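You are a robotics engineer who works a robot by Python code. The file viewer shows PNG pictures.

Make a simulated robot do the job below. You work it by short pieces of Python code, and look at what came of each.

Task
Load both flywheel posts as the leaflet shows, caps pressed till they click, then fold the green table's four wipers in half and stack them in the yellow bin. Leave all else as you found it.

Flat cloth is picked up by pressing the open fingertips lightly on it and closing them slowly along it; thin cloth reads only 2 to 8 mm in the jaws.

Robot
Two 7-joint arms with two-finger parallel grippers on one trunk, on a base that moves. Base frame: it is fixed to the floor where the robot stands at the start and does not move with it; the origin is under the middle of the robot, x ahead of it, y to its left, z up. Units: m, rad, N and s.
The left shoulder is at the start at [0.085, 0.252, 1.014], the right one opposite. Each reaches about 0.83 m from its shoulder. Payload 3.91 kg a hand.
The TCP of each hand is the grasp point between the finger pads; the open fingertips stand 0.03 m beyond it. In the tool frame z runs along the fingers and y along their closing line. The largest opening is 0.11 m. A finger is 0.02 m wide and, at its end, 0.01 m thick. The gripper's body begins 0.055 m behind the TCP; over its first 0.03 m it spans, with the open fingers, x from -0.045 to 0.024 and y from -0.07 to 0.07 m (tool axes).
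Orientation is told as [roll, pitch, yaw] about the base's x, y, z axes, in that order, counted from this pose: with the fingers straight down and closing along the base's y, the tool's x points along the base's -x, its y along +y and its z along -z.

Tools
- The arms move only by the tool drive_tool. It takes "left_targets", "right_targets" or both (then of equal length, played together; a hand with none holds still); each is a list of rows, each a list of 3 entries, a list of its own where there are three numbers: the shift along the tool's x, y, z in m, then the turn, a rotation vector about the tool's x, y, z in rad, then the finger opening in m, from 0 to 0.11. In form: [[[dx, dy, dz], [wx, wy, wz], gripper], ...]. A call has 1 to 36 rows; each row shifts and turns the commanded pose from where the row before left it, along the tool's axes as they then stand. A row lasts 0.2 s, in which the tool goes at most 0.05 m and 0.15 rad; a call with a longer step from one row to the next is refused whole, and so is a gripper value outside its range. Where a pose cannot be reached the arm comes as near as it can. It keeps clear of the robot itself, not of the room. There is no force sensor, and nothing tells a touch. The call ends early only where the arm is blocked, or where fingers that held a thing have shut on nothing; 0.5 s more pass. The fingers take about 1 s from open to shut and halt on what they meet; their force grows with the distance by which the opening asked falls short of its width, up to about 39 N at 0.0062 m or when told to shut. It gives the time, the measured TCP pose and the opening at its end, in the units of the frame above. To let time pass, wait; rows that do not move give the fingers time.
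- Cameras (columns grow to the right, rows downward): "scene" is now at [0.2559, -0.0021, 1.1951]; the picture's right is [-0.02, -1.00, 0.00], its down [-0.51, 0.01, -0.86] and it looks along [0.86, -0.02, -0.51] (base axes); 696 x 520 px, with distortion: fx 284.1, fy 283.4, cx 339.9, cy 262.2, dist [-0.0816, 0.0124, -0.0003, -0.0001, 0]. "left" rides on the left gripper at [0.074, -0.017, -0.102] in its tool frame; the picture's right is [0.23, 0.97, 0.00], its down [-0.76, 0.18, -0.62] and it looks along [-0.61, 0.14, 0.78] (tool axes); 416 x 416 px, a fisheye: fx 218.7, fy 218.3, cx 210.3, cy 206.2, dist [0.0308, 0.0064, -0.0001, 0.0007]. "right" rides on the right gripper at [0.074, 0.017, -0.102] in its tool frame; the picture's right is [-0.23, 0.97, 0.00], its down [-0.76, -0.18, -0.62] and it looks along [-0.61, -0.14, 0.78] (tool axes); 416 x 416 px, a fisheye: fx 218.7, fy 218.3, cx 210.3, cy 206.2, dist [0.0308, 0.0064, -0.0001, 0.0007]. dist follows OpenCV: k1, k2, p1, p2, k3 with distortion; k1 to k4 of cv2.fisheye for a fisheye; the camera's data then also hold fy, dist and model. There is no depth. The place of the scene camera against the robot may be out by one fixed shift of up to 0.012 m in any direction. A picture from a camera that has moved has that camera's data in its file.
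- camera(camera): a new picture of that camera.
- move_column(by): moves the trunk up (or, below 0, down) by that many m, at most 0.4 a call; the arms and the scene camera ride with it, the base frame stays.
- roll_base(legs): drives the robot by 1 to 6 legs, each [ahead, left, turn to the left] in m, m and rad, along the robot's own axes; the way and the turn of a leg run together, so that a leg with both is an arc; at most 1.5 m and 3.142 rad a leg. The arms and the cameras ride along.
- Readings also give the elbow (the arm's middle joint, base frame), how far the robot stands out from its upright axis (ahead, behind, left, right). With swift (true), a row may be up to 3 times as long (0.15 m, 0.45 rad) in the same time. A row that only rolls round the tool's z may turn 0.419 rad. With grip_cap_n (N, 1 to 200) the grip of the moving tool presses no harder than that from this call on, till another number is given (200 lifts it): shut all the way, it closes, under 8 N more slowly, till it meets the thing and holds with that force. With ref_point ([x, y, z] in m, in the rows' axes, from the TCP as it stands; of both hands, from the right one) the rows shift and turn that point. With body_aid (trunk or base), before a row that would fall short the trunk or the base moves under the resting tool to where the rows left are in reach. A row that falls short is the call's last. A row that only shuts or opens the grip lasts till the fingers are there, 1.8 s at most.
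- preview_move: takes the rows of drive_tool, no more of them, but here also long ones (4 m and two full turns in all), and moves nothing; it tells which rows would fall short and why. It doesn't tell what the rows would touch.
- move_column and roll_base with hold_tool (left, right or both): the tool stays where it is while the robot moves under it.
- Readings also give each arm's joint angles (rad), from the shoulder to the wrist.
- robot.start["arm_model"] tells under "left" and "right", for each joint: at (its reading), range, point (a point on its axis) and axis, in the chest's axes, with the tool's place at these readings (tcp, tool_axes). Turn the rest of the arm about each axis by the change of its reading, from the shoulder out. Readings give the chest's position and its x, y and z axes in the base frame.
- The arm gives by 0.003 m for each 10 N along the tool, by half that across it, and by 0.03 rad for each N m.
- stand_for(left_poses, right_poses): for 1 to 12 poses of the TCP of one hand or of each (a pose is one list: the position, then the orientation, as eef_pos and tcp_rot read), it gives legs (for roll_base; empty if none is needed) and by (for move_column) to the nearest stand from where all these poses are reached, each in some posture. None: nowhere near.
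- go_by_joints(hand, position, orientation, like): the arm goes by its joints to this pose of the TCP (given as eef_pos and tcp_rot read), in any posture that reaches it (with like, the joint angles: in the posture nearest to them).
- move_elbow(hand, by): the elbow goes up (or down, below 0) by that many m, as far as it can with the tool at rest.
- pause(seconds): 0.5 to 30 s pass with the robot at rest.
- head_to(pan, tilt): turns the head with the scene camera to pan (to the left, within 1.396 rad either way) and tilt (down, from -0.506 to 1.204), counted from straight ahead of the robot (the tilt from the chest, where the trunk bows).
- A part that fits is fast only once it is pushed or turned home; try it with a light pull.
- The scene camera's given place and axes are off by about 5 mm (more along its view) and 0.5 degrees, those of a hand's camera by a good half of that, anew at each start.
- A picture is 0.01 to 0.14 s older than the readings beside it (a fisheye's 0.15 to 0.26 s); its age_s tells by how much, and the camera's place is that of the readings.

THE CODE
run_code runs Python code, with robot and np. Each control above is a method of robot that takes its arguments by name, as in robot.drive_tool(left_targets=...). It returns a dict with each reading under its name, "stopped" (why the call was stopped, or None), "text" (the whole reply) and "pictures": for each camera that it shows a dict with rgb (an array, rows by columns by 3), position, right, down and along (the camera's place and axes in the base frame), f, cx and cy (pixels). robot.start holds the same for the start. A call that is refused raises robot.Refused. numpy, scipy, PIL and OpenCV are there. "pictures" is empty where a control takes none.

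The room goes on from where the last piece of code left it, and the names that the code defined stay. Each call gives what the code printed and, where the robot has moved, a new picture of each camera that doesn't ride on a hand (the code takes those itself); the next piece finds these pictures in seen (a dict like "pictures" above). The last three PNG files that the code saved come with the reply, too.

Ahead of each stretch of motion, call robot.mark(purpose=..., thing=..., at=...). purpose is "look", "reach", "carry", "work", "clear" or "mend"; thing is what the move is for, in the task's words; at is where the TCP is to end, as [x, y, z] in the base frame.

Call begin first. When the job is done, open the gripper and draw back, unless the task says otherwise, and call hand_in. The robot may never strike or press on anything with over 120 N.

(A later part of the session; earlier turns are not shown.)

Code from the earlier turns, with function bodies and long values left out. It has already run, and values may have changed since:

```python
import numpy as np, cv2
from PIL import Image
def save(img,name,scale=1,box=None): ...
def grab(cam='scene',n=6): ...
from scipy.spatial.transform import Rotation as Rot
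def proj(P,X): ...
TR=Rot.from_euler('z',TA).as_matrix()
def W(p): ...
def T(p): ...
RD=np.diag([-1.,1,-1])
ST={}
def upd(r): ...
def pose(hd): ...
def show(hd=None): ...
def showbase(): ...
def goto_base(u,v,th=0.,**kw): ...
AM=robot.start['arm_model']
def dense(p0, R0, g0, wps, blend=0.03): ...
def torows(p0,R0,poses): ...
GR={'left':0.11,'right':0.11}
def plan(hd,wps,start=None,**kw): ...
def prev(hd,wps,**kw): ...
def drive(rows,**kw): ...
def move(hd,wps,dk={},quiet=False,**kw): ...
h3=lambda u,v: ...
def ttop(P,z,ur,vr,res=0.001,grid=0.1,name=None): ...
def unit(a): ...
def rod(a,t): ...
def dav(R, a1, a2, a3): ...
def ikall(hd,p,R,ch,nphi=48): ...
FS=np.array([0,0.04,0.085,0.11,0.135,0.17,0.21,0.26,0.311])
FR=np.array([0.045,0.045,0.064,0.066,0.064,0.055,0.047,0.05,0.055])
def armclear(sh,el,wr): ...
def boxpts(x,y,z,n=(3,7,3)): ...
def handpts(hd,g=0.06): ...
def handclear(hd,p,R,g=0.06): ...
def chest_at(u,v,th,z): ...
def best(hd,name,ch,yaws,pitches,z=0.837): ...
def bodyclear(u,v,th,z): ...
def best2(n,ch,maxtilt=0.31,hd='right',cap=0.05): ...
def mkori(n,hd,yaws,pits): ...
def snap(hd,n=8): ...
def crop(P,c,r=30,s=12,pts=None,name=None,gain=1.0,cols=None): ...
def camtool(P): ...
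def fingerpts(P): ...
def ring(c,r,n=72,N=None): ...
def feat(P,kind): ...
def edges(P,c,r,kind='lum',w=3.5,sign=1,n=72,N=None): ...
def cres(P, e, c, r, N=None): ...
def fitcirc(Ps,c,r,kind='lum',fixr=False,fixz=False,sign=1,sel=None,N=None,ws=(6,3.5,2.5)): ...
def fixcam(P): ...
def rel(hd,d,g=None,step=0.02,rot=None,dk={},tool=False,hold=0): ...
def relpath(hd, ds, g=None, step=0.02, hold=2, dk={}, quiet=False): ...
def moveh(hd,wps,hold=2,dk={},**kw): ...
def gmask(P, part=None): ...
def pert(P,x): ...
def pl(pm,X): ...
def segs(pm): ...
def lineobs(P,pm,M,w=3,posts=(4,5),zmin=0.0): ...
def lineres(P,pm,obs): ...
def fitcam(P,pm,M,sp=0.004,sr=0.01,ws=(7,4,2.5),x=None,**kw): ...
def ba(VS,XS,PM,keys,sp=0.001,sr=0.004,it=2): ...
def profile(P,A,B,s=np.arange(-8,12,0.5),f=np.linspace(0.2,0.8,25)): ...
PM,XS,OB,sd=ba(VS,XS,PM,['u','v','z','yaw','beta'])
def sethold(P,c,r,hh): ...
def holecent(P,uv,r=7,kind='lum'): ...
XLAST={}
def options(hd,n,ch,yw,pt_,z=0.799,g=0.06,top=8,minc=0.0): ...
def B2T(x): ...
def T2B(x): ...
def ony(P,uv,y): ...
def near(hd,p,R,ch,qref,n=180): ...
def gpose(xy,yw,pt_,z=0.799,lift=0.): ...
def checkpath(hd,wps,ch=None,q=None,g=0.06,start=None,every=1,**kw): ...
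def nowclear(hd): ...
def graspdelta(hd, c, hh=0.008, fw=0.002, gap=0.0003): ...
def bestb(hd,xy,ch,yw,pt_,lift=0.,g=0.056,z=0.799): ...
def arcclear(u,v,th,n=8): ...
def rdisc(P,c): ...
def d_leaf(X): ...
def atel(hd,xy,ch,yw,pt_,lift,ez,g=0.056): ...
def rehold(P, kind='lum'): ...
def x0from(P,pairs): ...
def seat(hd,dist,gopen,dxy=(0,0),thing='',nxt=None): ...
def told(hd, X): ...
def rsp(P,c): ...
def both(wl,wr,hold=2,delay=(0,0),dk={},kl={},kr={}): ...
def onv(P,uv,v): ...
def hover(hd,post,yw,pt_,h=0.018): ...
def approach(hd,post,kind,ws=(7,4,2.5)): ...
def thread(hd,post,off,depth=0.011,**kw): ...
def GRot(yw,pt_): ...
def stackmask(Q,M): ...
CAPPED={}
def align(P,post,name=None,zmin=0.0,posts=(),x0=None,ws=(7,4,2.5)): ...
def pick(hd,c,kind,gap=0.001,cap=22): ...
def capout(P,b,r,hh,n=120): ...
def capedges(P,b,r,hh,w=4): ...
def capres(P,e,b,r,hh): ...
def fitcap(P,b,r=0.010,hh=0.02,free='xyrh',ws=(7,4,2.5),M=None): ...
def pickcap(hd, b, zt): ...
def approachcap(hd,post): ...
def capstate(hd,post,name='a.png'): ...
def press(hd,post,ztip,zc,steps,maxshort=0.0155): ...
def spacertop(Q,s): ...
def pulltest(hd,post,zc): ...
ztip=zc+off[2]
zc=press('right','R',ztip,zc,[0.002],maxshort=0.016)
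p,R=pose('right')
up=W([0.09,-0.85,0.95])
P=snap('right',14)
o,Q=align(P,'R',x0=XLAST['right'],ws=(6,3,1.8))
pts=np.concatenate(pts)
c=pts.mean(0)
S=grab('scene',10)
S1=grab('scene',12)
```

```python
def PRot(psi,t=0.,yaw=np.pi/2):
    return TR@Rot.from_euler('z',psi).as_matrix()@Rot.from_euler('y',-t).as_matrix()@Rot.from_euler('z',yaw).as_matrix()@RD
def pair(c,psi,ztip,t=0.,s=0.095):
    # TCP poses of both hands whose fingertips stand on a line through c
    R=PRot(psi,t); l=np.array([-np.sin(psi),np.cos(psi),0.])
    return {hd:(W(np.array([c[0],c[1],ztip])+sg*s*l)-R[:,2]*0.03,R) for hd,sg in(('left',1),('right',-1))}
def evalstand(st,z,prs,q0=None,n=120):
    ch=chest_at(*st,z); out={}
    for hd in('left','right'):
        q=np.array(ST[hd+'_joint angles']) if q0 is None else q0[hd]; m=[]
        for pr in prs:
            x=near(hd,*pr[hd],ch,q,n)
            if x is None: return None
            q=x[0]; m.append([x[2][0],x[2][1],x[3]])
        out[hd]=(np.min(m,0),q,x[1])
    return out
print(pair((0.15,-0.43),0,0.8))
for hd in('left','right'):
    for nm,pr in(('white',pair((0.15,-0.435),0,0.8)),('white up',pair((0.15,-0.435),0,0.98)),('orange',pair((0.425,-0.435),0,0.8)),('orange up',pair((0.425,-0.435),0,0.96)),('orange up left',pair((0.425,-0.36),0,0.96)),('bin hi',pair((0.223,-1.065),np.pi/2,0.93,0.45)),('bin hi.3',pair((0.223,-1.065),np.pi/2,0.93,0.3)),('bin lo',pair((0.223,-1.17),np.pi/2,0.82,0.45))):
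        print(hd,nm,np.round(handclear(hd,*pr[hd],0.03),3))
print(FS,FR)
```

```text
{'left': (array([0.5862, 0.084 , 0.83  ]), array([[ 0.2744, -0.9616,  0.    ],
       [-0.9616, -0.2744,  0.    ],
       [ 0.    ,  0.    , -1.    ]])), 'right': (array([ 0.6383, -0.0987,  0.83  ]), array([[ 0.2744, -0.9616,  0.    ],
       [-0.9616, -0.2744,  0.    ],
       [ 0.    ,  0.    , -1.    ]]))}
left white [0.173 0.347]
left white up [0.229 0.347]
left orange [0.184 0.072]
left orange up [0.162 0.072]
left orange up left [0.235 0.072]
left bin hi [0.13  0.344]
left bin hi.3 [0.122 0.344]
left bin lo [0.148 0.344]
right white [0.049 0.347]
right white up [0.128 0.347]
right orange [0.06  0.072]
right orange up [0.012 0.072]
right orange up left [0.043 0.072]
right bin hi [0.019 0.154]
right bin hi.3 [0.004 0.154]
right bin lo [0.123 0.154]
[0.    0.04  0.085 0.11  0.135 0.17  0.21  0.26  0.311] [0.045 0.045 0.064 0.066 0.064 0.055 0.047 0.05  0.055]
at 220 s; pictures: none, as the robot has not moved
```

```python
import itertools,time
# mirrored reference postures (elbows out), in each arm's present wrist branch
QREF={'left':np.array([1.6,0.5,-1.3,1.7,-1.0,1.3,-0.3]),'right':np.array([1.6,0.5,-1.3,1.7,1.2,-1.3,0.0])}
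def rep(name,sts,zs,prs):
    res=[]
    for z in zs:
        for st in sts:
            bc=bodyclear(*st,z)
            if min(bc)<0.06: continue
            o=evalstand(st,z,prs,n=60)
            if o is None: continue
            res.append((min(o['left'][0][0],o['right'][0][0],o['left'][0][1],o['right'][0][1]),z,st,bc,o))
    res.sort(key=lambda x:-min(x[0],0.08)-0.1*min(x[4]['left'][0][2],x[4]['right'][0][2],0.5))
    print(name,len(res))
    for x in res[:6]:
        o=x[4]; print('  ',round(x[0],3),x[1],np.round(x[2],2),np.round(x[3],2),'L',np.round(o['left'][0],2),np.round(o['left'][1],1),'R',np.round(o['right'][0],2),np.round(o['right'][1],1),np.round(o['right'][2],2))
t0=time.time()
for z in(1.14,1.2,1.26):
    rep('white %.2f'%z,[(u,v,th) for u in(-0.3,-0.24,-0.18) for v in(-0.45,-0.35) for th in(0,-0.2,0.2)],[z],[pair((0.15,-0.435),0,0.86),pair((0.15,-0.435),0,0.8),pair((0.12,-0.435),0,0.99,0.3)])
print(time.time()-t0)
```

```text
white 1.14 8
   0.126 1.14 [-0.3  -0.45  0.  ] [0.27 0.64] L [0.25 0.37 0.26] [ 2.1  0.6 -1.4  2.3 -1.7  1.7  0.1] R [0.13 0.37 0.31] [ 2.3  0.5 -1.6  2.2  1.5 -1.5  0.1] [ 0.06 -0.84  1.22]
   0.127 1.14 [-0.3  -0.35 -0.2 ] [0.23 0.71] L [0.25 0.36 0.25] [ 2.2  0.5 -1.4  2.2 -1.7  1.8  0.3] R [0.13 0.37 0.36] [ 2.3  0.6 -1.6  2.2  1.5 -1.5 -0.2] [-0.04 -0.82  1.2 ]
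   0.127 1.14 [-0.3  -0.35  0.  ] [0.27 0.74] L [0.25 0.37 0.32] [ 2.2  0.3 -1.5  2.1 -1.7  1.7  0.2] R [0.13 0.37 0.18] [ 2.2  0.9 -1.5  2.3  1.5 -1.6 -0.1] [ 0.   -0.83  1.18]
   0.127 1.14 [-0.24 -0.35 -0.2 ] [0.17 0.7 ] L [0.25 0.31 0.14] [ 2.2  0.4 -1.4  2.4 -1.6  1.8  0.6] R [0.13 0.37 0.15] [ 2.2  0.6 -1.5  2.4  1.5 -1.6 -0. ] [ 0.01 -0.84  1.19]
   0.114 1.14 [-0.3  -0.45  0.2 ] [0.23 0.67] L [0.25 0.37 0.38] [ 2.2  0.4 -1.5  2.1 -1.7  1.6 -0.1] R [0.11 0.36 0.13] [ 2.2  0.7 -1.4  2.4  1.5 -1.7  0.2] [ 0.11 -0.83  1.17]
   0.127 1.14 [-0.3  -0.45 -0.2 ] [0.23 0.62] L [0.25 0.37 0.08] [ 2.2  0.9 -1.5  2.4 -1.6  1.7  0.2] R [0.13 0.37 0.48] [ 2.3  0.3 -1.6  2.   1.5 -1.5 -0. ] [ 0.01 -0.84  1.2 ]
white 1.20 8
   0.127 1.2 [-0.3  -0.35 -0.2 ] [0.23 0.71] L [0.25 0.36 0.29] [ 1.9  0.5 -1.5  2.2 -1.9  1.7  0.3] R [0.13 0.37 0.39] [ 2.2  0.6 -1.8  2.1  1.4 -1.3 -0.2] [-0.05 -0.82  1.25]
   0.127 1.2 [-0.3  -0.45  0.  ] [0.26 0.64] L [0.25 0.37 0.28] [ 1.9  0.6 -1.5  2.2 -1.9  1.7  0. ] R [0.13 0.37 0.34] [ 2.2  0.5 -1.8  2.2  1.4 -1.4  0.1] [ 0.05 -0.83  1.26]
   0.127 1.2 [-0.3  -0.35  0.  ] [0.26 0.74] L [0.25 0.37 0.27] [ 1.9  0.3 -1.4  2.  -1.9  1.7  0.1] R [0.13 0.37 0.2 ] [ 2.1  0.8 -1.7  2.3  1.3 -1.4 -0.1] [-0.01 -0.83  1.23]
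   0.124 1.2 [-0.3  -0.45  0.2 ] [0.23 0.67] L [0.25 0.37 0.42] [ 1.9  0.4 -1.5  2.  -1.9  1.6 -0.1] R [0.12 0.37 0.15] [ 2.2  0.7 -1.8  2.4  1.4 -1.5  0.3] [ 0.09 -0.83  1.25]
   0.127 1.2 [-0.24 -0.35 -0.2 ] [0.17 0.7 ] L [0.25 0.32 0.15] [ 1.9  0.4 -1.5  2.4 -1.8  1.8  0.5] R [0.13 0.37 0.17] [ 2.2  0.6 -1.8  2.3  1.4 -1.3 -0. ] [-0.   -0.83  1.26]
   0.127 1.2 [-0.3  -0.45 -0.2 ] [0.23 0.62] L [0.25 0.37 0.1 ] [ 2.   0.9 -1.6  2.4 -1.8  1.6  0.2] R [0.13 0.37 0.52] [ 2.2  0.3 -1.7  2.   1.4 -1.4 -0. ] [ 0.   -0.83  1.25]
white 1.26 11
   0.127 1.26 [-0.3  -0.45  0.  ] [0.26 0.64] L [0.25 0.37 0.35] [ 1.7  0.6 -1.5  2.2 -2.1  1.6 -0. ] R [0.13 0.37 0.4 ] [ 2.   0.5 -1.9  2.1  1.2 -1.3  0.1] [ 0.04 -0.83  1.28]
   0.127 1.26 [-0.3  -0.35 -0.2 ] [0.22 0.71] L [0.25 0.37 0.34] [ 1.7  0.5 -1.6  2.1 -2.   1.7  0.2] R [0.13 0.37 0.46] [ 1.9  0.6 -1.8  2.1  1.2 -1.3 -0.2] [-0.05 -0.81  1.27]
   0.127 1.26 [-0.3  -0.35  0.  ] [0.26 0.74] L [0.25 0.37 0.39] [ 1.7  0.3 -1.6  2.  -2.   1.6  0.1] R [0.13 0.37 0.27] [ 1.9  0.8 -1.8  2.2  1.2 -1.4 -0.1] [-0.02 -0.83  1.25]
   0.127 1.26 [-0.3  -0.45  0.2 ] [0.22 0.67] L [0.25 0.37 0.38] [ 1.6  0.4 -1.5  2.  -2.1  1.6 -0.2] R [0.13 0.37 0.22] [ 2.1  0.7 -2.   2.3  1.2 -1.3  0.3] [ 0.09 -0.82  1.3 ]
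   0.127 1.26 [-0.3  -0.45 -0.2 ] [0.22 0.62] L [0.25 0.37 0.17] [ 1.6  0.8 -1.5  2.3 -2.1  1.6  0.1] R [0.13 0.37 0.47] [ 1.9  0.3 -1.8  1.9  1.2 -1.3 -0. ] [-0.01 -0.82  1.27]
   0.127 1.26 [-0.24 -0.45  0.  ] [0.2  0.63] L [0.25 0.37 0.16] [ 1.6  0.6 -1.5  2.4 -2.1  1.7  0.1] R [0.13 0.37 0.21] [ 2.   0.5 -1.9  2.3  1.2 -1.4  0.3] [ 0.1  -0.83  1.27]
0.32768917083740234
at 220 s; pictures: none, as the robot has not moved
```

```python
for z in(1.14,1.2,1.26):
    rep('orange %.2f'%z,[(u,v,th) for u in(-0.2,-0.16,-0.12) for v in(-0.45,-0.35,-0.25,-0.15) for th in(0,-0.2,-0.4,0.2)],[z],[pair((0.425,-0.435),0,0.86),pair((0.425,-0.435),0,0.8),pair((0.425,-0.38),0,0.93),pair((0.40,-0.33),0,0.97,0.2)])
for z in(1.14,1.2,1.26):
    rep('bin %.2f'%z,[(u,v,th) for u in(-0.2,-0.15,-0.1,-0.05,0,0.05,0.1) for v in(-1.4,-1.47,-1.54,-1.6,-1.66) for th in(0.7,0.9,1.1,1.3,1.5)],[z],[pair((0.223,-1.10),np.pi/2,1.0,0.5),pair((0.223,-1.075),np.pi/2,0.93,0.5),pair((0.223,-1.17),np.pi/2,0.82,0.45)])
```

```text
orange 1.14 16
   -0.023 1.14 [-0.2  -0.25 -0.2 ] [0.13 0.79] L [0.21 0.1  0.41] [ 2.2  0.5 -1.6  1.6 -1.6  1.5 -0.3] R [-0.02  0.1   0.45] [ 2.2  0.3 -1.6  1.3  1.5 -1.5 -0.8] [ 0.12 -0.63  1.17]
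   -0.04 1.14 [-0.16 -0.25 -0.2 ] [0.09 0.79] L [0.21 0.1  0.4 ] [ 2.1  0.5 -1.5  1.7 -1.7  1.6 -0.2] R [-0.04  0.1   0.44] [ 2.2  0.3 -1.6  1.5  1.6 -1.5 -0.6] [ 0.15 -0.66  1.18]
   -0.035 1.14 [-0.2  -0.35 -0.2 ] [0.13 0.69] L [0.21 0.1  0.43] [ 2.2  0.8 -1.6  1.7 -1.6  1.5 -0.4] R [-0.03  0.1   0.29] [ 2.2  0.  -1.6  1.1  1.5 -1.5 -0.7] [ 0.14 -0.65  1.17]
   -0.053 1.14 [-0.16 -0.35 -0.2 ] [0.09 0.69] L [0.21 0.1  0.38] [ 2.1  0.8 -1.5  1.9 -1.7  1.6 -0.3] R [-0.05  0.1   0.43] [ 2.2  0.1 -1.6  1.3  1.5 -1.5 -0.5] [ 0.18 -0.68  1.18]
   -0.059 1.14 [-0.2  -0.45  0.  ] [0.17 0.62] L [0.21 0.1  0.43] [ 2.2  0.7 -1.6  1.6 -1.6  1.5 -0.7] R [-0.06  0.1   0.44] [ 2.2  0.  -1.7  1.2  1.6 -1.5 -0.4] [ 0.19 -0.69  1.18]
   -0.055 1.14 [-0.2  -0.35  0.  ] [0.17 0.72] L [0.21 0.1  0.35] [ 2.2  0.4 -1.6  1.5 -1.6  1.5 -0.5] R [-0.05  0.1   0.42] [ 2.2  0.3 -1.6  1.4  1.5 -1.5 -0.5] [ 0.19 -0.68  1.17]
orange 1.20 10
   -0.027 1.2 [-0.16 -0.25 -0.2 ] [0.09 0.79] L [0.21 0.1  0.42] [ 2.   0.5 -1.6  1.7 -1.8  1.5 -0.2] R [-0.03  0.1   0.59] [ 2.   0.3 -1.7  1.4  1.5 -1.3 -0.6] [ 0.14 -0.64  1.22]
   -0.038 1.2 [-0.16 -0.35 -0.2 ] [0.09 0.69] L [0.21 0.1  0.48] [ 2.   0.8 -1.6  1.8 -1.8  1.5 -0.3] R [-0.04  0.1   0.41] [ 2.   0.1 -1.7  1.3  1.5 -1.4 -0.5] [ 0.17 -0.67  1.21]
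   -0.047 1.2 [-0.2  -0.45  0.  ] [0.16 0.62] L [0.21 0.1  0.51] [ 2.   0.6 -1.7  1.5 -1.7  1.4 -0.7] R [-0.05  0.1   0.37] [ 2.   0.  -1.7  1.1  1.5 -1.4 -0.5] [ 0.18 -0.68  1.2 ]
   -0.06 1.2 [-0.16 -0.45  0.  ] [0.12 0.62] L [0.21 0.1  0.54] [ 2.   0.7 -1.7  1.7 -1.7  1.4 -0.6] R [-0.06  0.1   0.49] [ 2.   0.1 -1.7  1.3  1.5 -1.4 -0.3] [ 0.22 -0.7   1.21]
   -0.061 1.2 [-0.12 -0.35  0.  ] [0.08 0.72] L [0.21 0.1  0.49] [ 2.   0.5 -1.6  1.8 -1.7  1.4 -0.3] R [-0.06  0.1   0.62] [ 2.1  0.4 -1.8  1.7  1.5 -1.3 -0.2] [ 0.24 -0.71  1.24]
   -0.054 1.2 [-0.16 -0.35  0.  ] [0.12 0.72] L [0.21 0.1  0.38] [ 2.   0.5 -1.6  1.6 -1.7  1.5 -0.4] R [-0.05  0.1   0.57] [ 2.1  0.4 -1.8  1.6  1.5 -1.4 -0.4] [ 0.21 -0.69  1.22]
orange 1.26 3
   -0.046 1.26 [-0.16 -0.45  0.  ] [0.12 0.62] L [0.21 0.1  0.54] [ 1.8  0.7 -1.6  1.6 -1.8  1.3 -0.6] R [-0.05  0.1   0.43] [ 1.9  0.  -1.8  1.2  1.5 -1.3 -0.4] [ 0.21 -0.69  1.25]
   -0.059 1.26 [-0.12 -0.45  0.  ] [0.08 0.62] L [0.21 0.1  0.59] [ 1.8  0.8 -1.7  1.8 -1.8  1.3 -0.5] R [-0.06  0.1   0.52] [ 1.8  0.1 -1.7  1.4  1.3 -1.4 -0.2] [ 0.25 -0.71  1.23]
   -0.053 1.26 [-0.12 -0.35  0.  ] [0.08 0.72] L [0.21 0.1  0.38] [ 1.7  0.5 -1.6  1.7 -1.9  1.4 -0.4] R [-0.05  0.1   0.64] [ 1.8  0.4 -1.7  1.6  1.3 -1.4 -0.3] [ 0.23 -0.7   1.23]
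bin 1.14 71
   0.118 1.14 [-0.15 -1.66  1.1 ] [0.36 0.22] L [0.24 0.39 0.27] [ 1.8  0.  -1.6  1.4 -2.3  1.6  0.3] R [0.13 0.12 0.81] [ 1.9  0.7 -1.8  1.5  1.3 -0.9 -1.1] [ 0.39 -1.55  1.1 ]
   0.13 1.14 [-0.2  -1.66  1.1 ] [0.38 0.25] L [0.24 0.39 0.23] [ 1.9 -0.2 -1.7  1.1 -2.1  1.5  0.2] R [0.13 0.16 0.79] [ 2.   0.7 -1.8  1.4  1.4 -0.9 -1.3] [ 0.35 -1.56  1.1 ]
   0.094 1.14 [-0.15 -1.6   1.1 ] [0.31 0.17] L [0.24 0.39 0.2 ] [ 1.8 -0.  -1.6  1.5 -2.2  1.7  0.4] R [0.13 0.09 0.74] [ 2.   0.8 -1.8  1.7  1.2 -0.9 -1. ] [ 0.42 -1.54  1.11]
   0.13 1.14 [-0.2 -1.6  1.1] [0.33 0.19] L [0.24 0.39 0.2 ] [ 1.9 -0.2 -1.7  1.2 -2.1  1.6  0.4] R [0.13 0.14 0.79] [ 1.9  0.9 -1.7  1.6  1.3 -0.9 -1.2] [ 0.37 -1.56  1.09]
   0.13 1.14 [-0.15 -1.66  0.9 ] [0.35 0.21] L [0.24 0.39 0.17] [ 1.8  0.3 -1.5  1.6 -2.3  1.7  0.4] R [0.13 0.16 0.4 ] [ 1.9  0.3 -1.7  1.2  1.4 -0.9 -1.3] [ 0.35 -1.57  1.08]
   0.13 1.14 [-0.2 -1.6  0.9] [0.33 0.2 ] L [0.24 0.39 0.15] [ 1.8  0.1 -1.6  1.5 -2.2  1.7  0.5] R [0.13 0.17 0.68] [ 1.9  0.6 -1.6  1.4  1.4 -0.9 -1.4] [ 0.34 -1.57  1.08]
bin 1.20 70
   0.13 1.2 [-0.15 -1.66  1.1 ] [0.35 0.22] L [0.24 0.39 0.37] [ 1.6 -0.  -1.6  1.2 -2.4  1.5  0.2] R [0.13 0.14 0.77] [ 1.7  0.6 -1.7  1.3  1.3 -0.8 -1.2] [ 0.37 -1.55  1.12]
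   0.1 1.2 [-0.1  -1.66  1.1 ] [0.33 0.2 ] L [0.24 0.39 0.28] [ 1.5  0.1 -1.5  1.4 -2.4  1.6  0.2] R [0.13 0.1  0.7 ] [ 1.8  0.5 -1.9  1.4  1.2 -0.8 -1. ] [ 0.41 -1.53  1.14]
   0.113 1.2 [-0.15 -1.6   1.1 ] [0.3  0.17] L [0.24 0.39 0.25] [ 1.5 -0.1 -1.6  1.3 -2.4  1.6  0.3] R [0.13 0.11 0.74] [ 1.8  0.8 -1.8  1.6  1.2 -0.8 -1. ] [ 0.4  -1.54  1.14]
   0.13 1.2 [-0.2 -1.6  0.9] [0.32 0.2 ] L [0.24 0.39 0.2 ] [ 1.5  0.  -1.5  1.3 -2.4  1.7  0.4] R [0.13 0.19 0.6 ] [ 1.7  0.5 -1.8  1.2  1.4 -0.8 -1.5] [ 0.31 -1.56  1.12]
   0.13 1.2 [-0.1  -1.66  0.9 ] [0.31 0.18] L [0.24 0.39 0.19] [ 1.5  0.4 -1.5  1.7 -2.4  1.7  0.4] R [0.13 0.15 0.32] [ 1.8  0.2 -1.8  1.1  1.3 -0.8 -1.2] [ 0.36 -1.55  1.12]
   0.108 1.2 [-0.05 -1.66  0.9 ] [0.28 0.15] L [0.24 0.39 0.17] [ 1.5  0.5 -1.5  1.8 -2.4  1.7  0.4] R [0.13 0.11 0.32] [ 1.8  0.2 -1.9  1.2  1.3 -0.8 -1. ] [ 0.4  -1.54  1.13]
bin 1.26 64
   0.13 1.26 [-0.1  -1.66  1.1 ] [0.33 0.2 ] L [0.24 0.39 0.4 ] [ 1.4  0.1 -1.7  1.2 -2.4  1.4  0.2] R [0.13 0.13 0.66] [ 1.6  0.5 -1.8  1.2  1.2 -0.7 -1.1] [ 0.38 -1.54  1.15]
   0.093 1.26 [-0.05 -1.66  1.1 ] [0.3  0.18] L [0.24 0.39 0.32] [ 1.4  0.2 -1.6  1.5 -2.5  1.5  0.2] R [0.13 0.09 0.62] [ 1.6  0.4 -1.9  1.3  1.1 -0.7 -0.9] [ 0.42 -1.52  1.17]
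   0.13 1.26 [-0.2 -1.6  0.9] [0.32 0.2 ] L [0.24 0.39 0.32] [ 1.5 -0.  -1.7  1.1 -2.3  1.4  0.4] R [0.13 0.2  0.36] [ 1.5  0.3 -1.8  0.9  1.5 -0.7 -1.6] [ 0.27 -1.54  1.15]
   0.13 1.26 [-0.15 -1.66  1.1 ] [0.35 0.22] L [0.24 0.39 0.28] [ 1.5 -0.1 -1.8  1.  -2.3  1.3  0.2] R [0.13 0.18 0.65] [ 1.6  0.5 -1.8  1.1  1.4 -0.7 -1.3] [ 0.34 -1.54  1.15]
   0.096 1.26 [-0.1 -1.6  1.1] [0.27 0.15] L [0.24 0.39 0.28] [ 1.4  0.  -1.7  1.4 -2.5  1.5  0.4] R [0.13 0.1  0.65] [ 1.6  0.6 -1.9  1.5  1.1 -0.7 -0.9] [ 0.42 -1.52  1.17]
   0.13 1.26 [-0.15 -1.6   1.1 ] [0.3  0.17] L [0.24 0.39 0.27] [ 1.5 -0.1 -1.8  1.1 -2.3  1.4  0.4] R [0.13 0.14 0.67] [ 1.6  0.7 -1.9  1.4  1.2 -0.6 -1.1] [ 0.37 -1.53  1.17]
at 220 s; pictures: none, as the robot has not moved
```

```python
print('cam pitch now',np.arcsin(-S1['along'][2]))
robot.mark(purpose='reach',thing='white wiper',at=W([0.15,-0.435,0.83]).tolist())
r=upd(robot.move_column(by=0.165)); print(r['stopped']); show('left'); show('right'); showbase()
arcclear(-0.30,-0.44,0.0,4)
```

```text
cam pitch now 0.849575235556164
None
left T [ 0.0698 -0.5996  1.1035] rpy [-0.007 -0.002 -0.147] open 0.0398 elbow [-0.1223 -0.378   1.1952] q [1.909, 0.449, -1.237, 1.758, -1.525, 1.885, -2.328]
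right T [ 0.0902 -0.8497  1.1131] rpy [-0.002  0.002  0.2  ] open 0.0398 elbow [ 0.1282 -1.1359  1.1941] q [1.895, 0.635, -1.168, 2.065, 1.733, -1.922, 1.606]
base [-0.333  -0.8508  0.    ] 0.351 chest [-0.3042 -0.8399  1.1992] [ 0.7552  0.5528 -0.3523] [-0.45, 0.064] [0.51, 0.28, 0.44, 0.5]
[-0.34 -0.75] 0.26 [0.23 0.4 ] [ 0.08 -0.53  1.1 ] 0.244 0.32 [ 0.08 -0.78  1.11] 0.239 0.246
[-0.33 -0.64] 0.18 [0.25 0.49] [ 0.11 -0.47  1.1 ] 0.245 0.321 [ 0.08 -0.72  1.11] 0.242 0.264
[-0.32 -0.54] 0.09 [0.25 0.57] [ 0.13 -0.4   1.1 ] 0.258 0.329 [ 0.09 -0.65  1.11] 0.237 0.281
[-0.3  -0.44] 0.0 [0.24 0.65] [ 0.16 -0.34  1.1 ] 0.272 0.346 [ 0.1  -0.58  1.11] 0.229 0.284
at 222 s; pictures: scene
```

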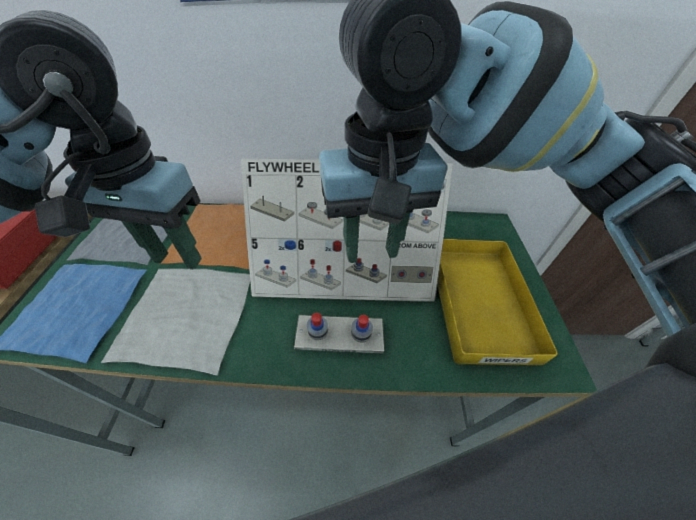

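```python
S2=grab('scene',8); print('cam pitch',np.arcsin(-S2['along'][2]),T(S2['position']))
goto_base(-0.30,-0.44,0.0)
r=upd(robot.head_to(pan=0.0,tilt=0.95))
S3=grab('scene',12); print('cam pitch',np.arcsin(-S3['along'][2]),T(S3['position']))
ttop(S3,0.801,(-0.05,0.6),(-0.7,0.05),res=0.0007,grid=0.05,name='b.png')
show('left'); show('right')
L3=fixcam(snap('left',8)); R3=fixcam(snap('right',8))
Image.fromarray(np.hstack([L3['rgb'],R3['rgb']])).resize((1664,832),Image.BICUBIC).save('h.png')
```

```text
cam pitch 0.8498781793650461 [-0.1635 -0.8156  1.3561]
stopped None
base [-0.2993 -0.4423  0.    ] 0.004999999999999949 chest [-0.2706 -0.4429  1.1993] [ 0.8985  0.2624 -0.3519] [-0.45, 0.064] [0.51, 0.28, 0.44, 0.5]
cam pitch 0.9492860416292336 [-0.1332 -0.4418  1.3478]
left T [ 0.1628 -0.3443  1.1045] rpy [-0.005 -0.004 -0.494] open 0.0398 elbow [ 0.0582 -0.0696  1.1961] q [1.911, 0.449, -1.237, 1.758, -1.525, 1.885, -2.328]
right T [ 0.0967 -0.5866  1.1143] rpy [-0.002  0.    -0.147] open 0.0398 elbow [ 0.0351 -0.8679  1.195 ] q [1.897, 0.635, -1.168, 2.065, 1.735, -1.922, 1.606]
at 228 s; pictures: scene, b.png, h.png
```

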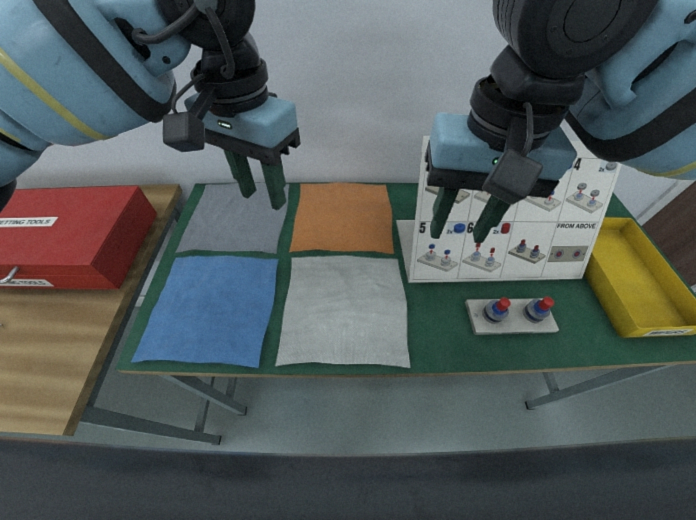

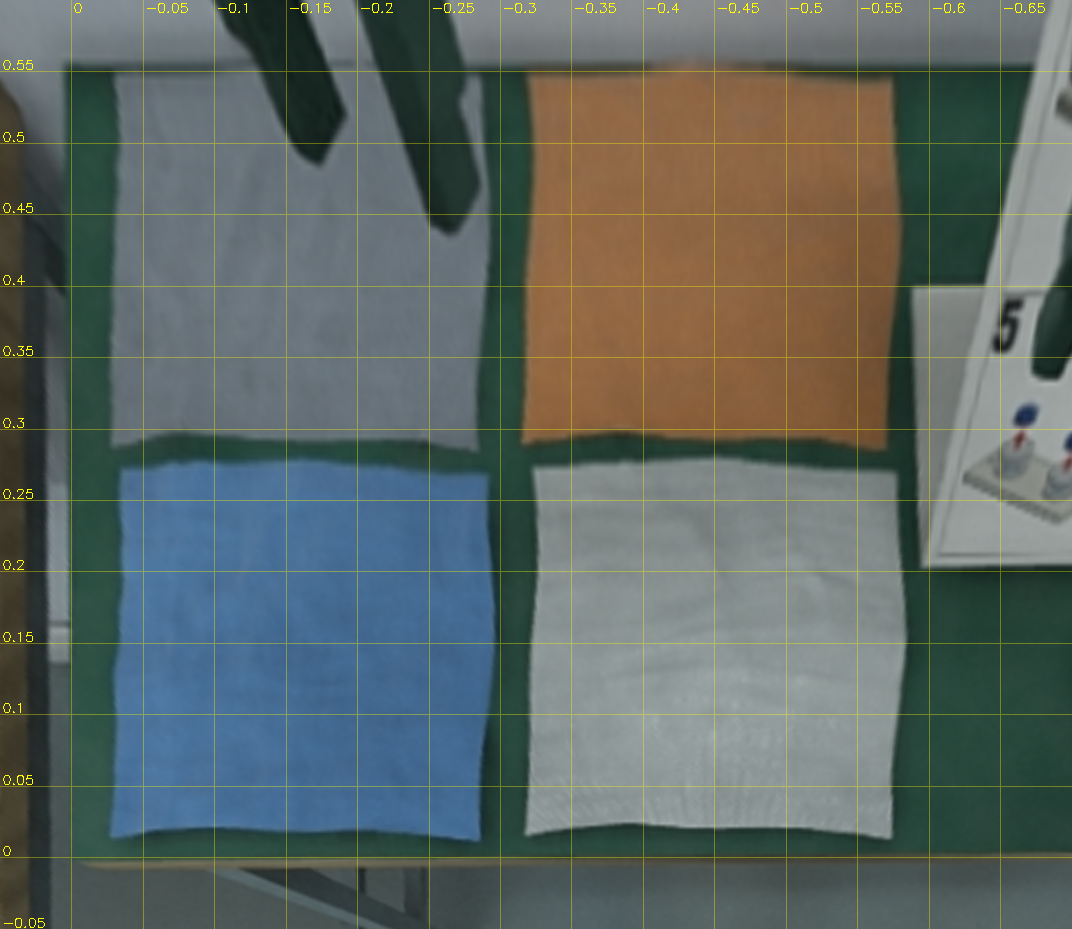

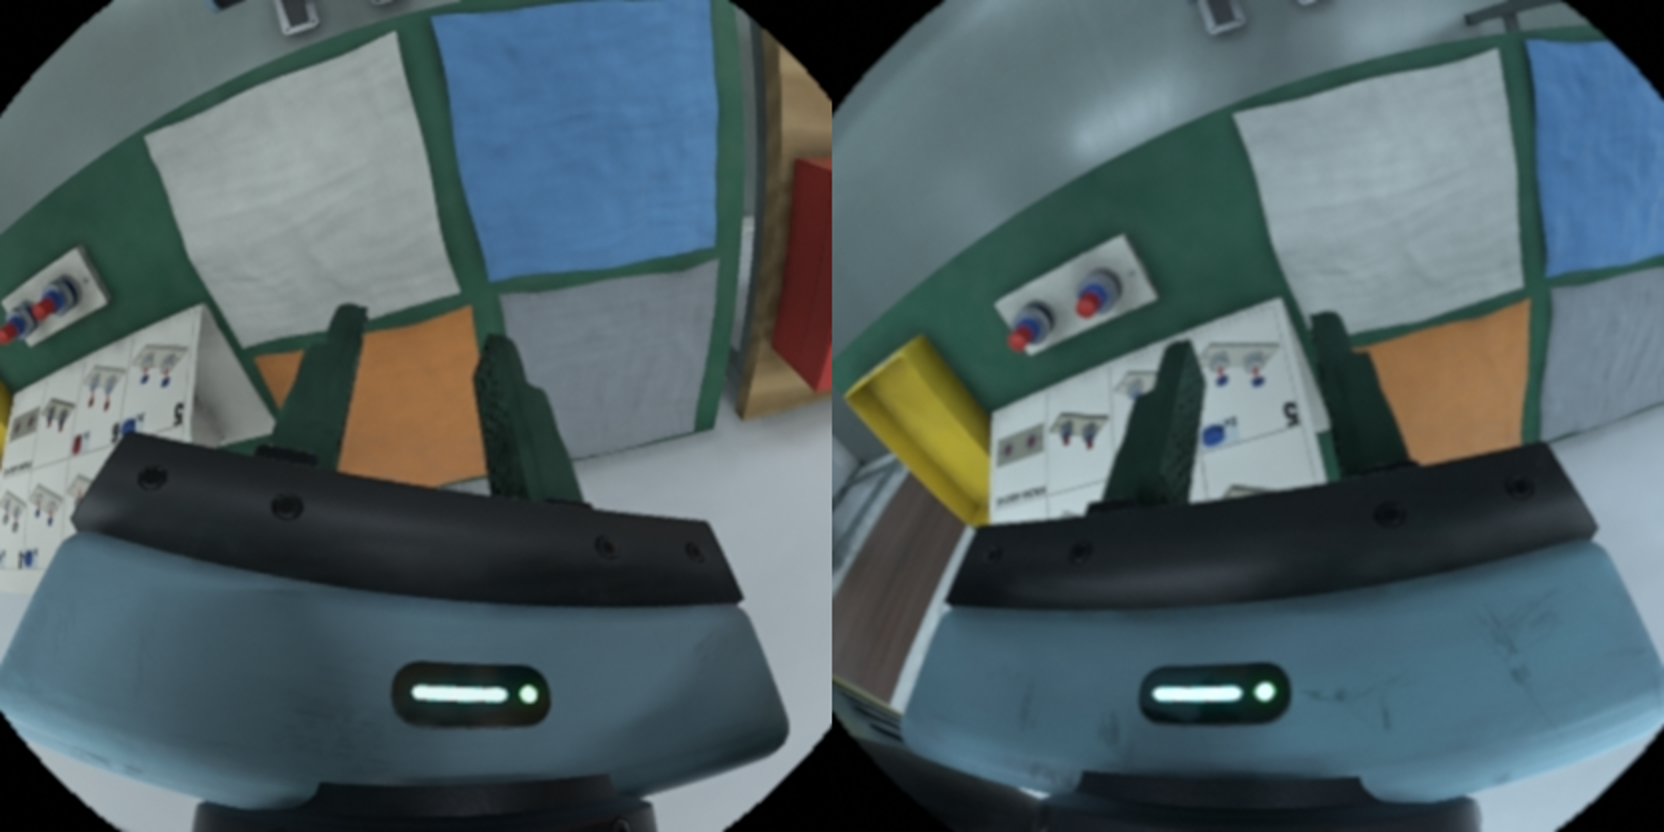

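```python
def topimg(P,z,ur,vr,res=0.001):
    us=np.arange(ur[1],ur[0],-res); vs=np.arange(vr[1],vr[0],-res); U,V=np.meshgrid(us,vs,indexing='ij')
    X=W(np.c_[U.ravel(),V.ravel(),np.full(U.size,z)]); uv=proj(P,X).reshape(*U.shape,2).astype(np.float32)
    return cv2.remap(P['rgb'],uv[...,0],uv[...,1],cv2.INTER_LINEAR),us,vs
def outline(P,c,z=0.802,half=0.15,res=0.001):
    im,us,vs=topimg(P,z,(c[0]-half,c[0]+half),(c[1]-half,c[1]+half),res); f=cv2.GaussianBlur(im.astype(np.float32),(0,0),1)
    n=len(us)//2; ref=np.median(f[n-60:n+60,n-60:n+60].reshape(-1,3),0); out={}
    def edge(prof):
        # prof runs from the cloth outward; half way to the table's colour
        a=np.median(prof[:6],0); d=np.linalg.norm(prof-a,axis=1); k=np.argmax(d>0.5*np.linalg.norm(a-np.array([35,72,55]))); 
        return k if d.max()>20 and k>4 else np.nan
    offs=np.arange(-110,111,20)
    out['back']=np.array([us[n-100]+res*edge(f[n-100::-1,n+o]) for o in offs]); out['front']=np.array([us[n+100]-res*edge(f[n+100:,n+o]) for o in offs])
    out['left']=np.array([vs[n-100]+res*edge(f[n+o,n-100::-1]) for o in offs]); out['right']=np.array([vs[n+100]-res*edge(f[n+o,n+100:]) for o in offs])
    return out,im
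np.set_printoptions(linewidth=200)
ims=[]
for nm,P in(('scene',S3),('left',L3),('right',R3)):
    o,im=outline(P,(0.147,-0.45)); ims.append(im); print(nm)
    for k in o: print('  ',k,np.round(o[k],3),round(np.nanmedian(o[k]),4))
    print('   mid u',np.round((o['back']+o['front'])/2,3),'mid v',np.round((o['left']+o['right'])/2,3))
Image.fromarray(np.hstack(ims)).resize((1800,600)).save('a.png')
```

```text
scene
   back [0.273 0.275 0.276 0.276 0.278 0.279 0.279 0.276 0.274 0.272 0.271 0.27 ] 0.2755
   front [0.019 0.021 0.023 0.023 0.021 0.02  0.02  0.02  0.02  0.019 0.017 0.014] 0.02
   left [-0.324 -0.325 -0.326 -0.326 -0.324 -0.322 -0.321 -0.32  -0.32  -0.32  -0.32  -0.318] -0.3215
   right [-0.577 -0.578 -0.579 -0.581 -0.583 -0.584 -0.583 -0.58  -0.578 -0.575 -0.574 -0.575] -0.5785
   mid u [0.146 0.148 0.149 0.149 0.149 0.149 0.149 0.148 0.147 0.145 0.144 0.142] mid v [-0.451 -0.452 -0.453 -0.454 -0.454 -0.453 -0.452 -0.45  -0.449 -0.448 -0.447 -0.447]
left
   back [0.266 0.266 0.267 0.269 0.27    nan   nan 0.269 0.267 0.264 0.263 0.262] 0.2665
   front [0.015 0.019 0.021 0.021 0.02  0.019 0.019 0.019 0.019 0.019 0.017 0.014] 0.019
   left [-0.334 -0.336 -0.338 -0.337 -0.336 -0.334 -0.332 -0.331 -0.331 -0.331 -0.331 -0.33 ] -0.333
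   right [-0.58  -0.581 -0.582 -0.584 -0.586 -0.587 -0.588 -0.584 -0.583 -0.58  -0.578 -0.58 ] -0.5825
   mid u [0.14  0.142 0.144 0.145 0.145   nan   nan 0.144 0.143 0.141 0.14  0.138] mid v [-0.457 -0.459 -0.46  -0.461 -0.461 -0.461 -0.46  -0.458 -0.457 -0.456 -0.455 -0.455]
right
   back [0.276 0.276 0.276 0.277 0.277 0.278 0.279 0.277 0.274 0.271 0.269   nan] 0.276
   front [0.024 0.027 0.028 0.028 0.027 0.025 0.024 0.025 0.025 0.024 0.022 0.018] 0.025
   left [-0.335 -0.336 -0.336 -0.335 -0.333 -0.331 -0.329 -0.329 -0.329 -0.327 -0.326 -0.325] -0.33
   right [   nan    nan -0.586 -0.587 -0.588 -0.588 -0.588 -0.585 -0.582 -0.579 -0.578 -0.578] -0.5855
   mid u [0.15  0.151 0.152 0.152 0.152 0.151 0.151 0.151 0.149 0.147 0.145   nan] mid v [   nan    nan -0.461 -0.461 -0.461 -0.46  -0.459 -0.457 -0.456 -0.453 -0.452 -0.452]
at 228 s; pictures: a.png
```

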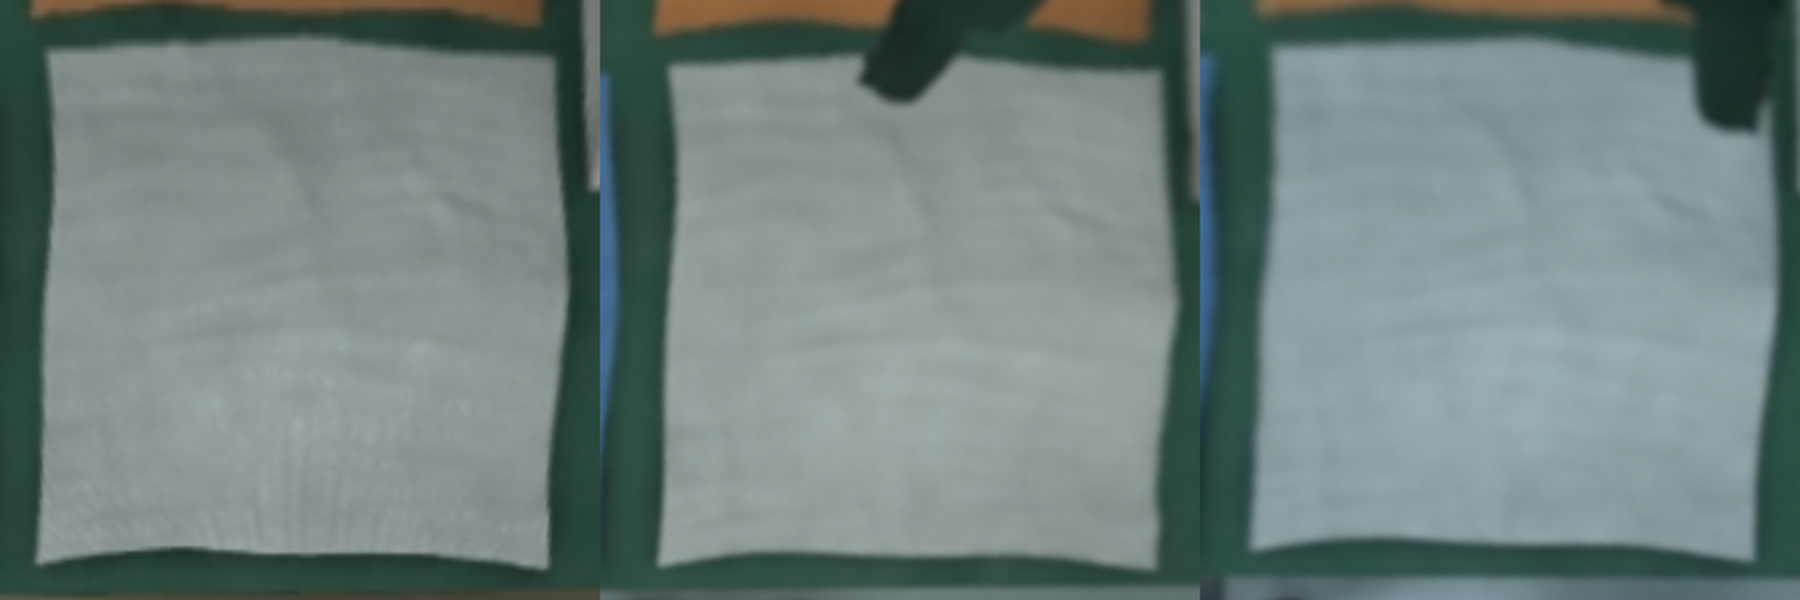

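```python
pr=pair((0.146,-0.456),0,0.845)
wl=[(*pr['left'],0.044)]; wr=[(*pr['right'],0.044)]
rl=plan('left',wl,w=0.14,n=17); rr=plan('right',wr,w=0.14,n=17)
print(len(rl),len(rr),max(np.linalg.norm(x[1]) for x in rl))
r=robot.preview_move(left_targets=rl,right_targets=rr); print(r['text'])
checkpath('right',wr,every=4); checkpath('left',wl,every=4)
```

```text
17 17 0.12905077803659126
every row is in reach
0 [ 0.098 -0.585  1.106] hand [0.226 0.418] arm [0.281 0.422 0.248] el [ 0.03 -0.87  1.19] [ 1.89  0.64 -1.18  2.07  1.72 -1.91  1.54]
4 [ 0.112 -0.576  1.043] hand [0.172 0.388] arm [0.246 0.411 0.229] el [ 0.03 -0.86  1.15] [ 1.76  0.62 -1.25  2.05  1.55 -1.83  1.04]
8 [ 0.125 -0.566  0.979] hand [0.12 0.36] arm [0.211 0.397 0.205] el [ 0.03 -0.86  1.13] [ 1.69  0.61 -1.36  2.    1.42 -1.71  0.54]
12 [ 0.138 -0.557  0.915] hand [0.079 0.349] arm [0.173 0.384 0.169] el [ 0.03 -0.85  1.1 ] [ 1.62  0.57 -1.46  1.9   1.3  -1.6   0.03]
0 [ 0.162 -0.345  1.098] hand [0.266 0.334] arm [0.343 0.36  0.248] el [ 0.06 -0.07  1.19] [ 1.9   0.45 -1.25  1.77 -1.53  1.87 -2.27]
4 [ 0.159 -0.348  1.047] hand [0.234 0.362] arm [0.317 0.364 0.243] el [ 0.06 -0.06  1.17] [ 1.83  0.47 -1.31  1.81 -1.61  1.8  -1.8 ]
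8 [ 0.155 -0.352  0.996] hand [0.227 0.34 ] arm [0.296 0.368 0.218] el [ 0.05 -0.06  1.14] [ 1.75  0.47 -1.37  1.83 -1.7   1.72 -1.33]
12 [ 0.151 -0.356  0.945] hand [0.208 0.333] arm [0.277 0.371 0.193] el [ 0.05 -0.07  1.12] [ 1.68  0.47 -1.44  1.82 -1.79  1.64 -0.88]
16 [ 0.147 -0.36   0.894] hand [0.182 0.343] arm [0.259 0.375 0.148] el [ 0.04 -0.07  1.08] [ 1.56  0.45 -1.44  1.79 -1.91  1.61 -0.44]
at 228 s; pictures: scene
```

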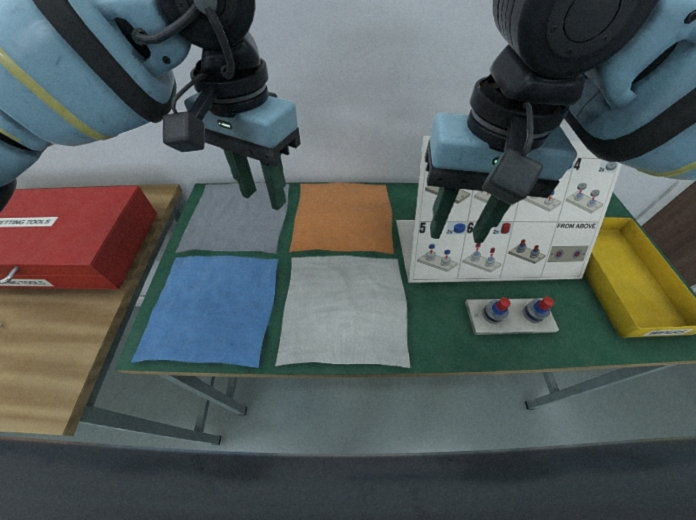

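```python
both(wl,wr,hold=2,kl=dict(w=0.14,n=17),kr=dict(w=0.14,n=17),dk=dict(grip_cap_n=25))
nowclear('right')
L4=fixcam(snap('left',8)); R4=fixcam(snap('right',8))
Image.fromarray(np.hstack([L4['rgb'],R4['rgb']])).resize((1664,832),Image.BICUBIC).save('h.png')
ims=[]
for nm,P in(('left',L4),('right',R4)):
    o,im=outline(P,(0.147,-0.455)); ims.append(im); print(nm)
    for k in o: print('  ',k,np.round(o[k],3),round(np.nanmedian(o[k]),4))
    print('   mid u',np.round((o['back']+o['front'])/2,3),'mid v',np.round((o['left']+o['right'])/2,3))
Image.fromarray(np.hstack(ims)).resize((1200,600)).save('a.png')
```

```text
left T [ 0.1459 -0.3614  0.8753] rpy [ 0.002 -0.004  1.575] open 0.0429 elbow [ 0.0418 -0.0724  1.0871] q [1.588, 0.445, -1.525, 1.768, -1.895, 1.534, -0.25]
right T [ 0.1461 -0.5509  0.8741] rpy [-0.002  0.002  1.57 ] open 0.0425 elbow [ 0.0407 -0.8373  1.1099] q [1.663, 0.538, -1.623, 1.822, 1.297, -1.447, -0.255]
clear arm [0.146 0.376 0.143] hand [0.055 0.351]
left
   back [0.267 0.268 0.269 0.27  0.271 0.273 0.274   nan   nan   nan   nan   nan] 0.27
   front [0.015 0.019 0.02  0.018 0.018 0.019 0.017 0.017 0.018   nan   nan   nan] 0.018
   left [-0.337 -0.338 -0.338 -0.338 -0.349 -0.335 -0.333 -0.332 -0.347 -0.332 -0.331 -0.33 ] -0.336
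   right [nan nan nan nan nan nan nan nan nan nan nan nan] nan
   mid u [0.141 0.143 0.144 0.144 0.144 0.146 0.145   nan   nan   nan   nan   nan] mid v [nan nan nan nan nan nan nan nan nan nan nan nan]
right
   back [  nan   nan   nan   nan   nan 0.261 0.256 0.277 0.274 0.271 0.269 0.267] 0.269
   front [   nan    nan -0.002    nan    nan  0.027  0.026  0.025  0.026  0.025  0.023  0.019] 0.025
   left [nan nan nan nan nan nan nan nan nan nan nan nan] nan
   right [-0.59  -0.59  -0.591 -0.592 -0.593 -0.592 -0.591 -0.589 -0.586 -0.583 -0.582 -0.581] -0.59
   mid u [  nan   nan   nan   nan   nan 0.144 0.141 0.151 0.15  0.148 0.146 0.143] mid v [nan nan nan nan nan nan nan nan nan nan nan nan]
at 232 s; pictures: scene, h.png, a.png
```

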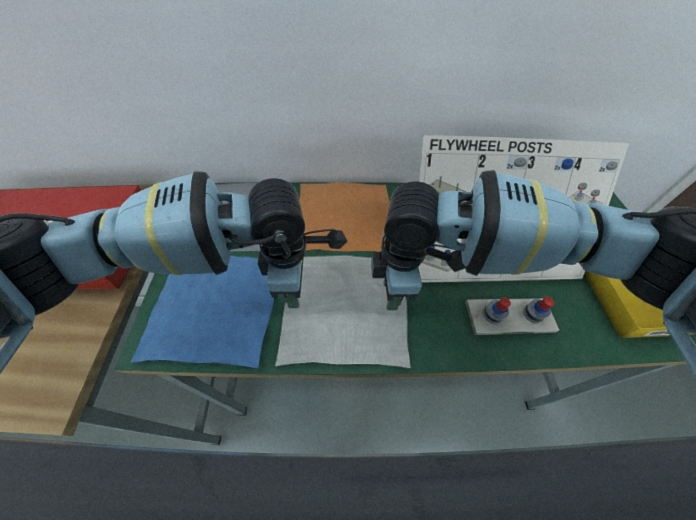

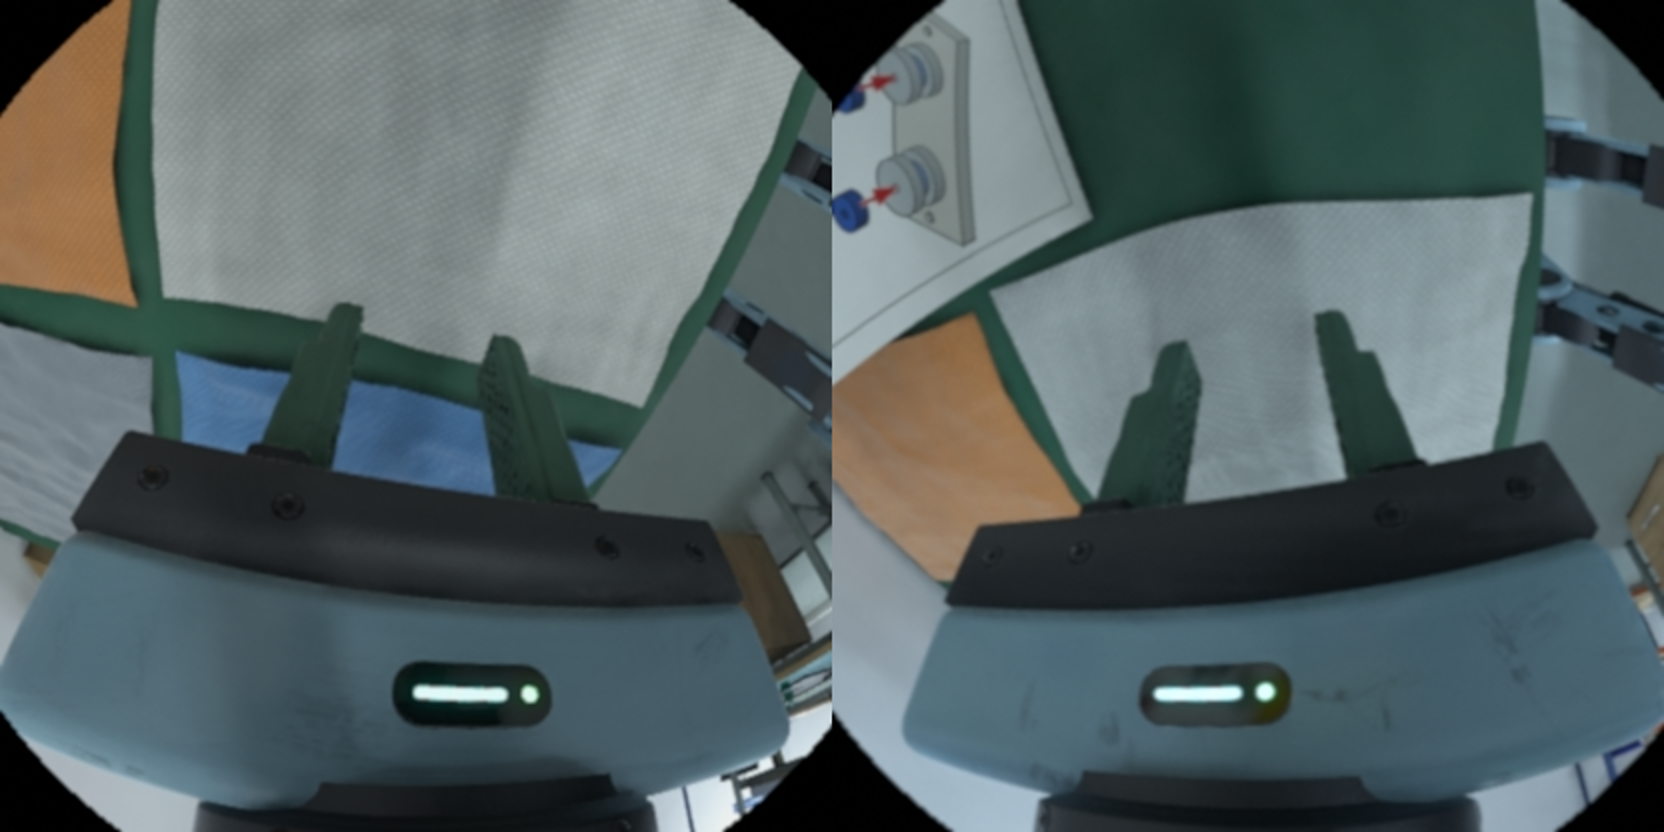

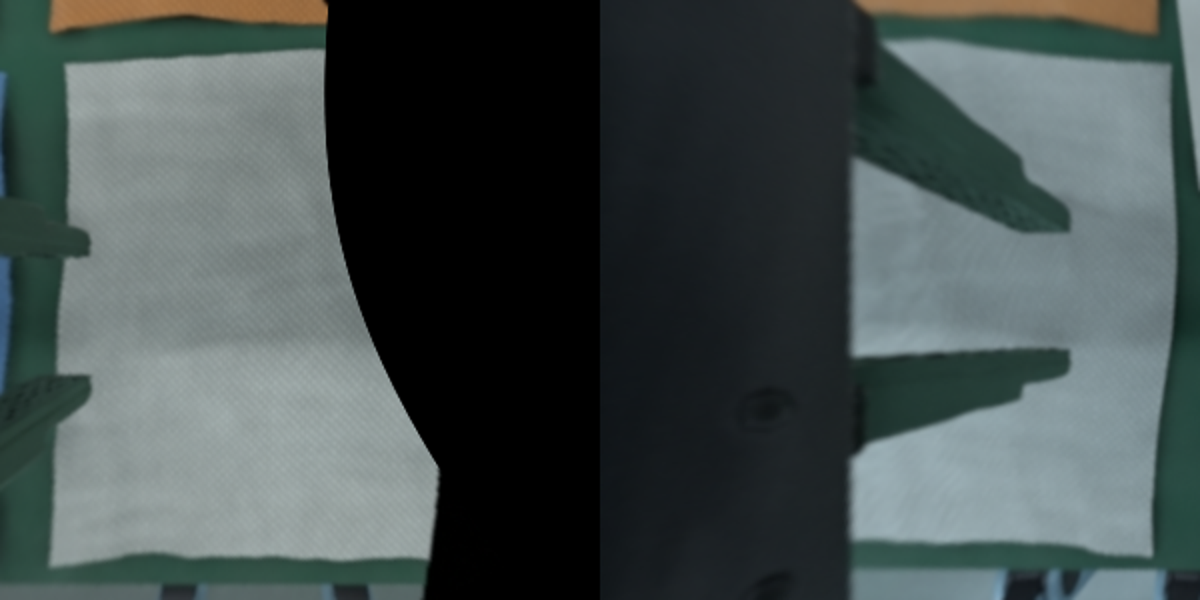

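```python
HD=('left','right')
def rel2(legs,hold=2,dk={},g=None,quiet=False):
    # legs: (left shift, right shift, step) in table axes; orientation untouched
    rows={hd:[] for hd in HD}
    for dl,dr,st in legs:
        n=max(1,int(np.ceil(max(np.linalg.norm(dl),np.linalg.norm(dr))/st-1e-9)))
        for hd,d in zip(HD,(dl,dr)):
            rows[hd]+=[[(pose(hd)[1].T@(TR@np.array(d,float))/n).tolist(),[0,0,0],float(GR[hd] if g is None else g)] for i in range(n)]
    for hd in HD: rows[hd]+=[[[0,0,0],[0,0,0],float(GR[hd] if g is None else g)]]*hold
    r=drive(rows,**dk)
    if not quiet: show()
    return r
def hpics(name='h.png',n=6):
    L=fixcam(snap('left',n)); R=fixcam(snap('right',n))
    Image.fromarray(np.hstack([L['rgb'],R['rgb']])).resize((1664,832),Image.BICUBIC).save(name); return L,R
ZC={}
tg={'left':np.array([0.143,-0.366,0.829]),'right':np.array([0.146,-0.558,0.829])}
d={hd:tg[hd]-T(pose(hd)[0]) for hd in HD}
rel2([(d['left']+[0,0,0.01],d['right']+[0,0,0.01],0.018),([0,0,-0.01],[0,0,-0.01],0.004)],hold=1)
for hd in HD: ZC[hd]=0.829; print(hd,'short mm',(pose(hd)[0][2]-ZC[hd])*1e3)
L5,R5=hpics()
```

```text
left T [ 0.1434 -0.3658  0.8304] rpy [ 0.002 -0.004  1.574] open 0.0429 elbow [ 0.0362 -0.081   1.0661] q [1.52, 0.419, -1.569, 1.703, -1.965, 1.463, -0.267]
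right T [ 0.1461 -0.5583  0.8293] rpy [-0.002  0.002  1.568] open 0.0425 elbow [ 0.0347 -0.8367  1.092 ] q [1.604, 0.534, -1.679, 1.765, 1.232, -1.365, -0.279]
left short mm 1.4000000000000679
right short mm 0.300000000000078
at 233 s; pictures: scene, h.png
```

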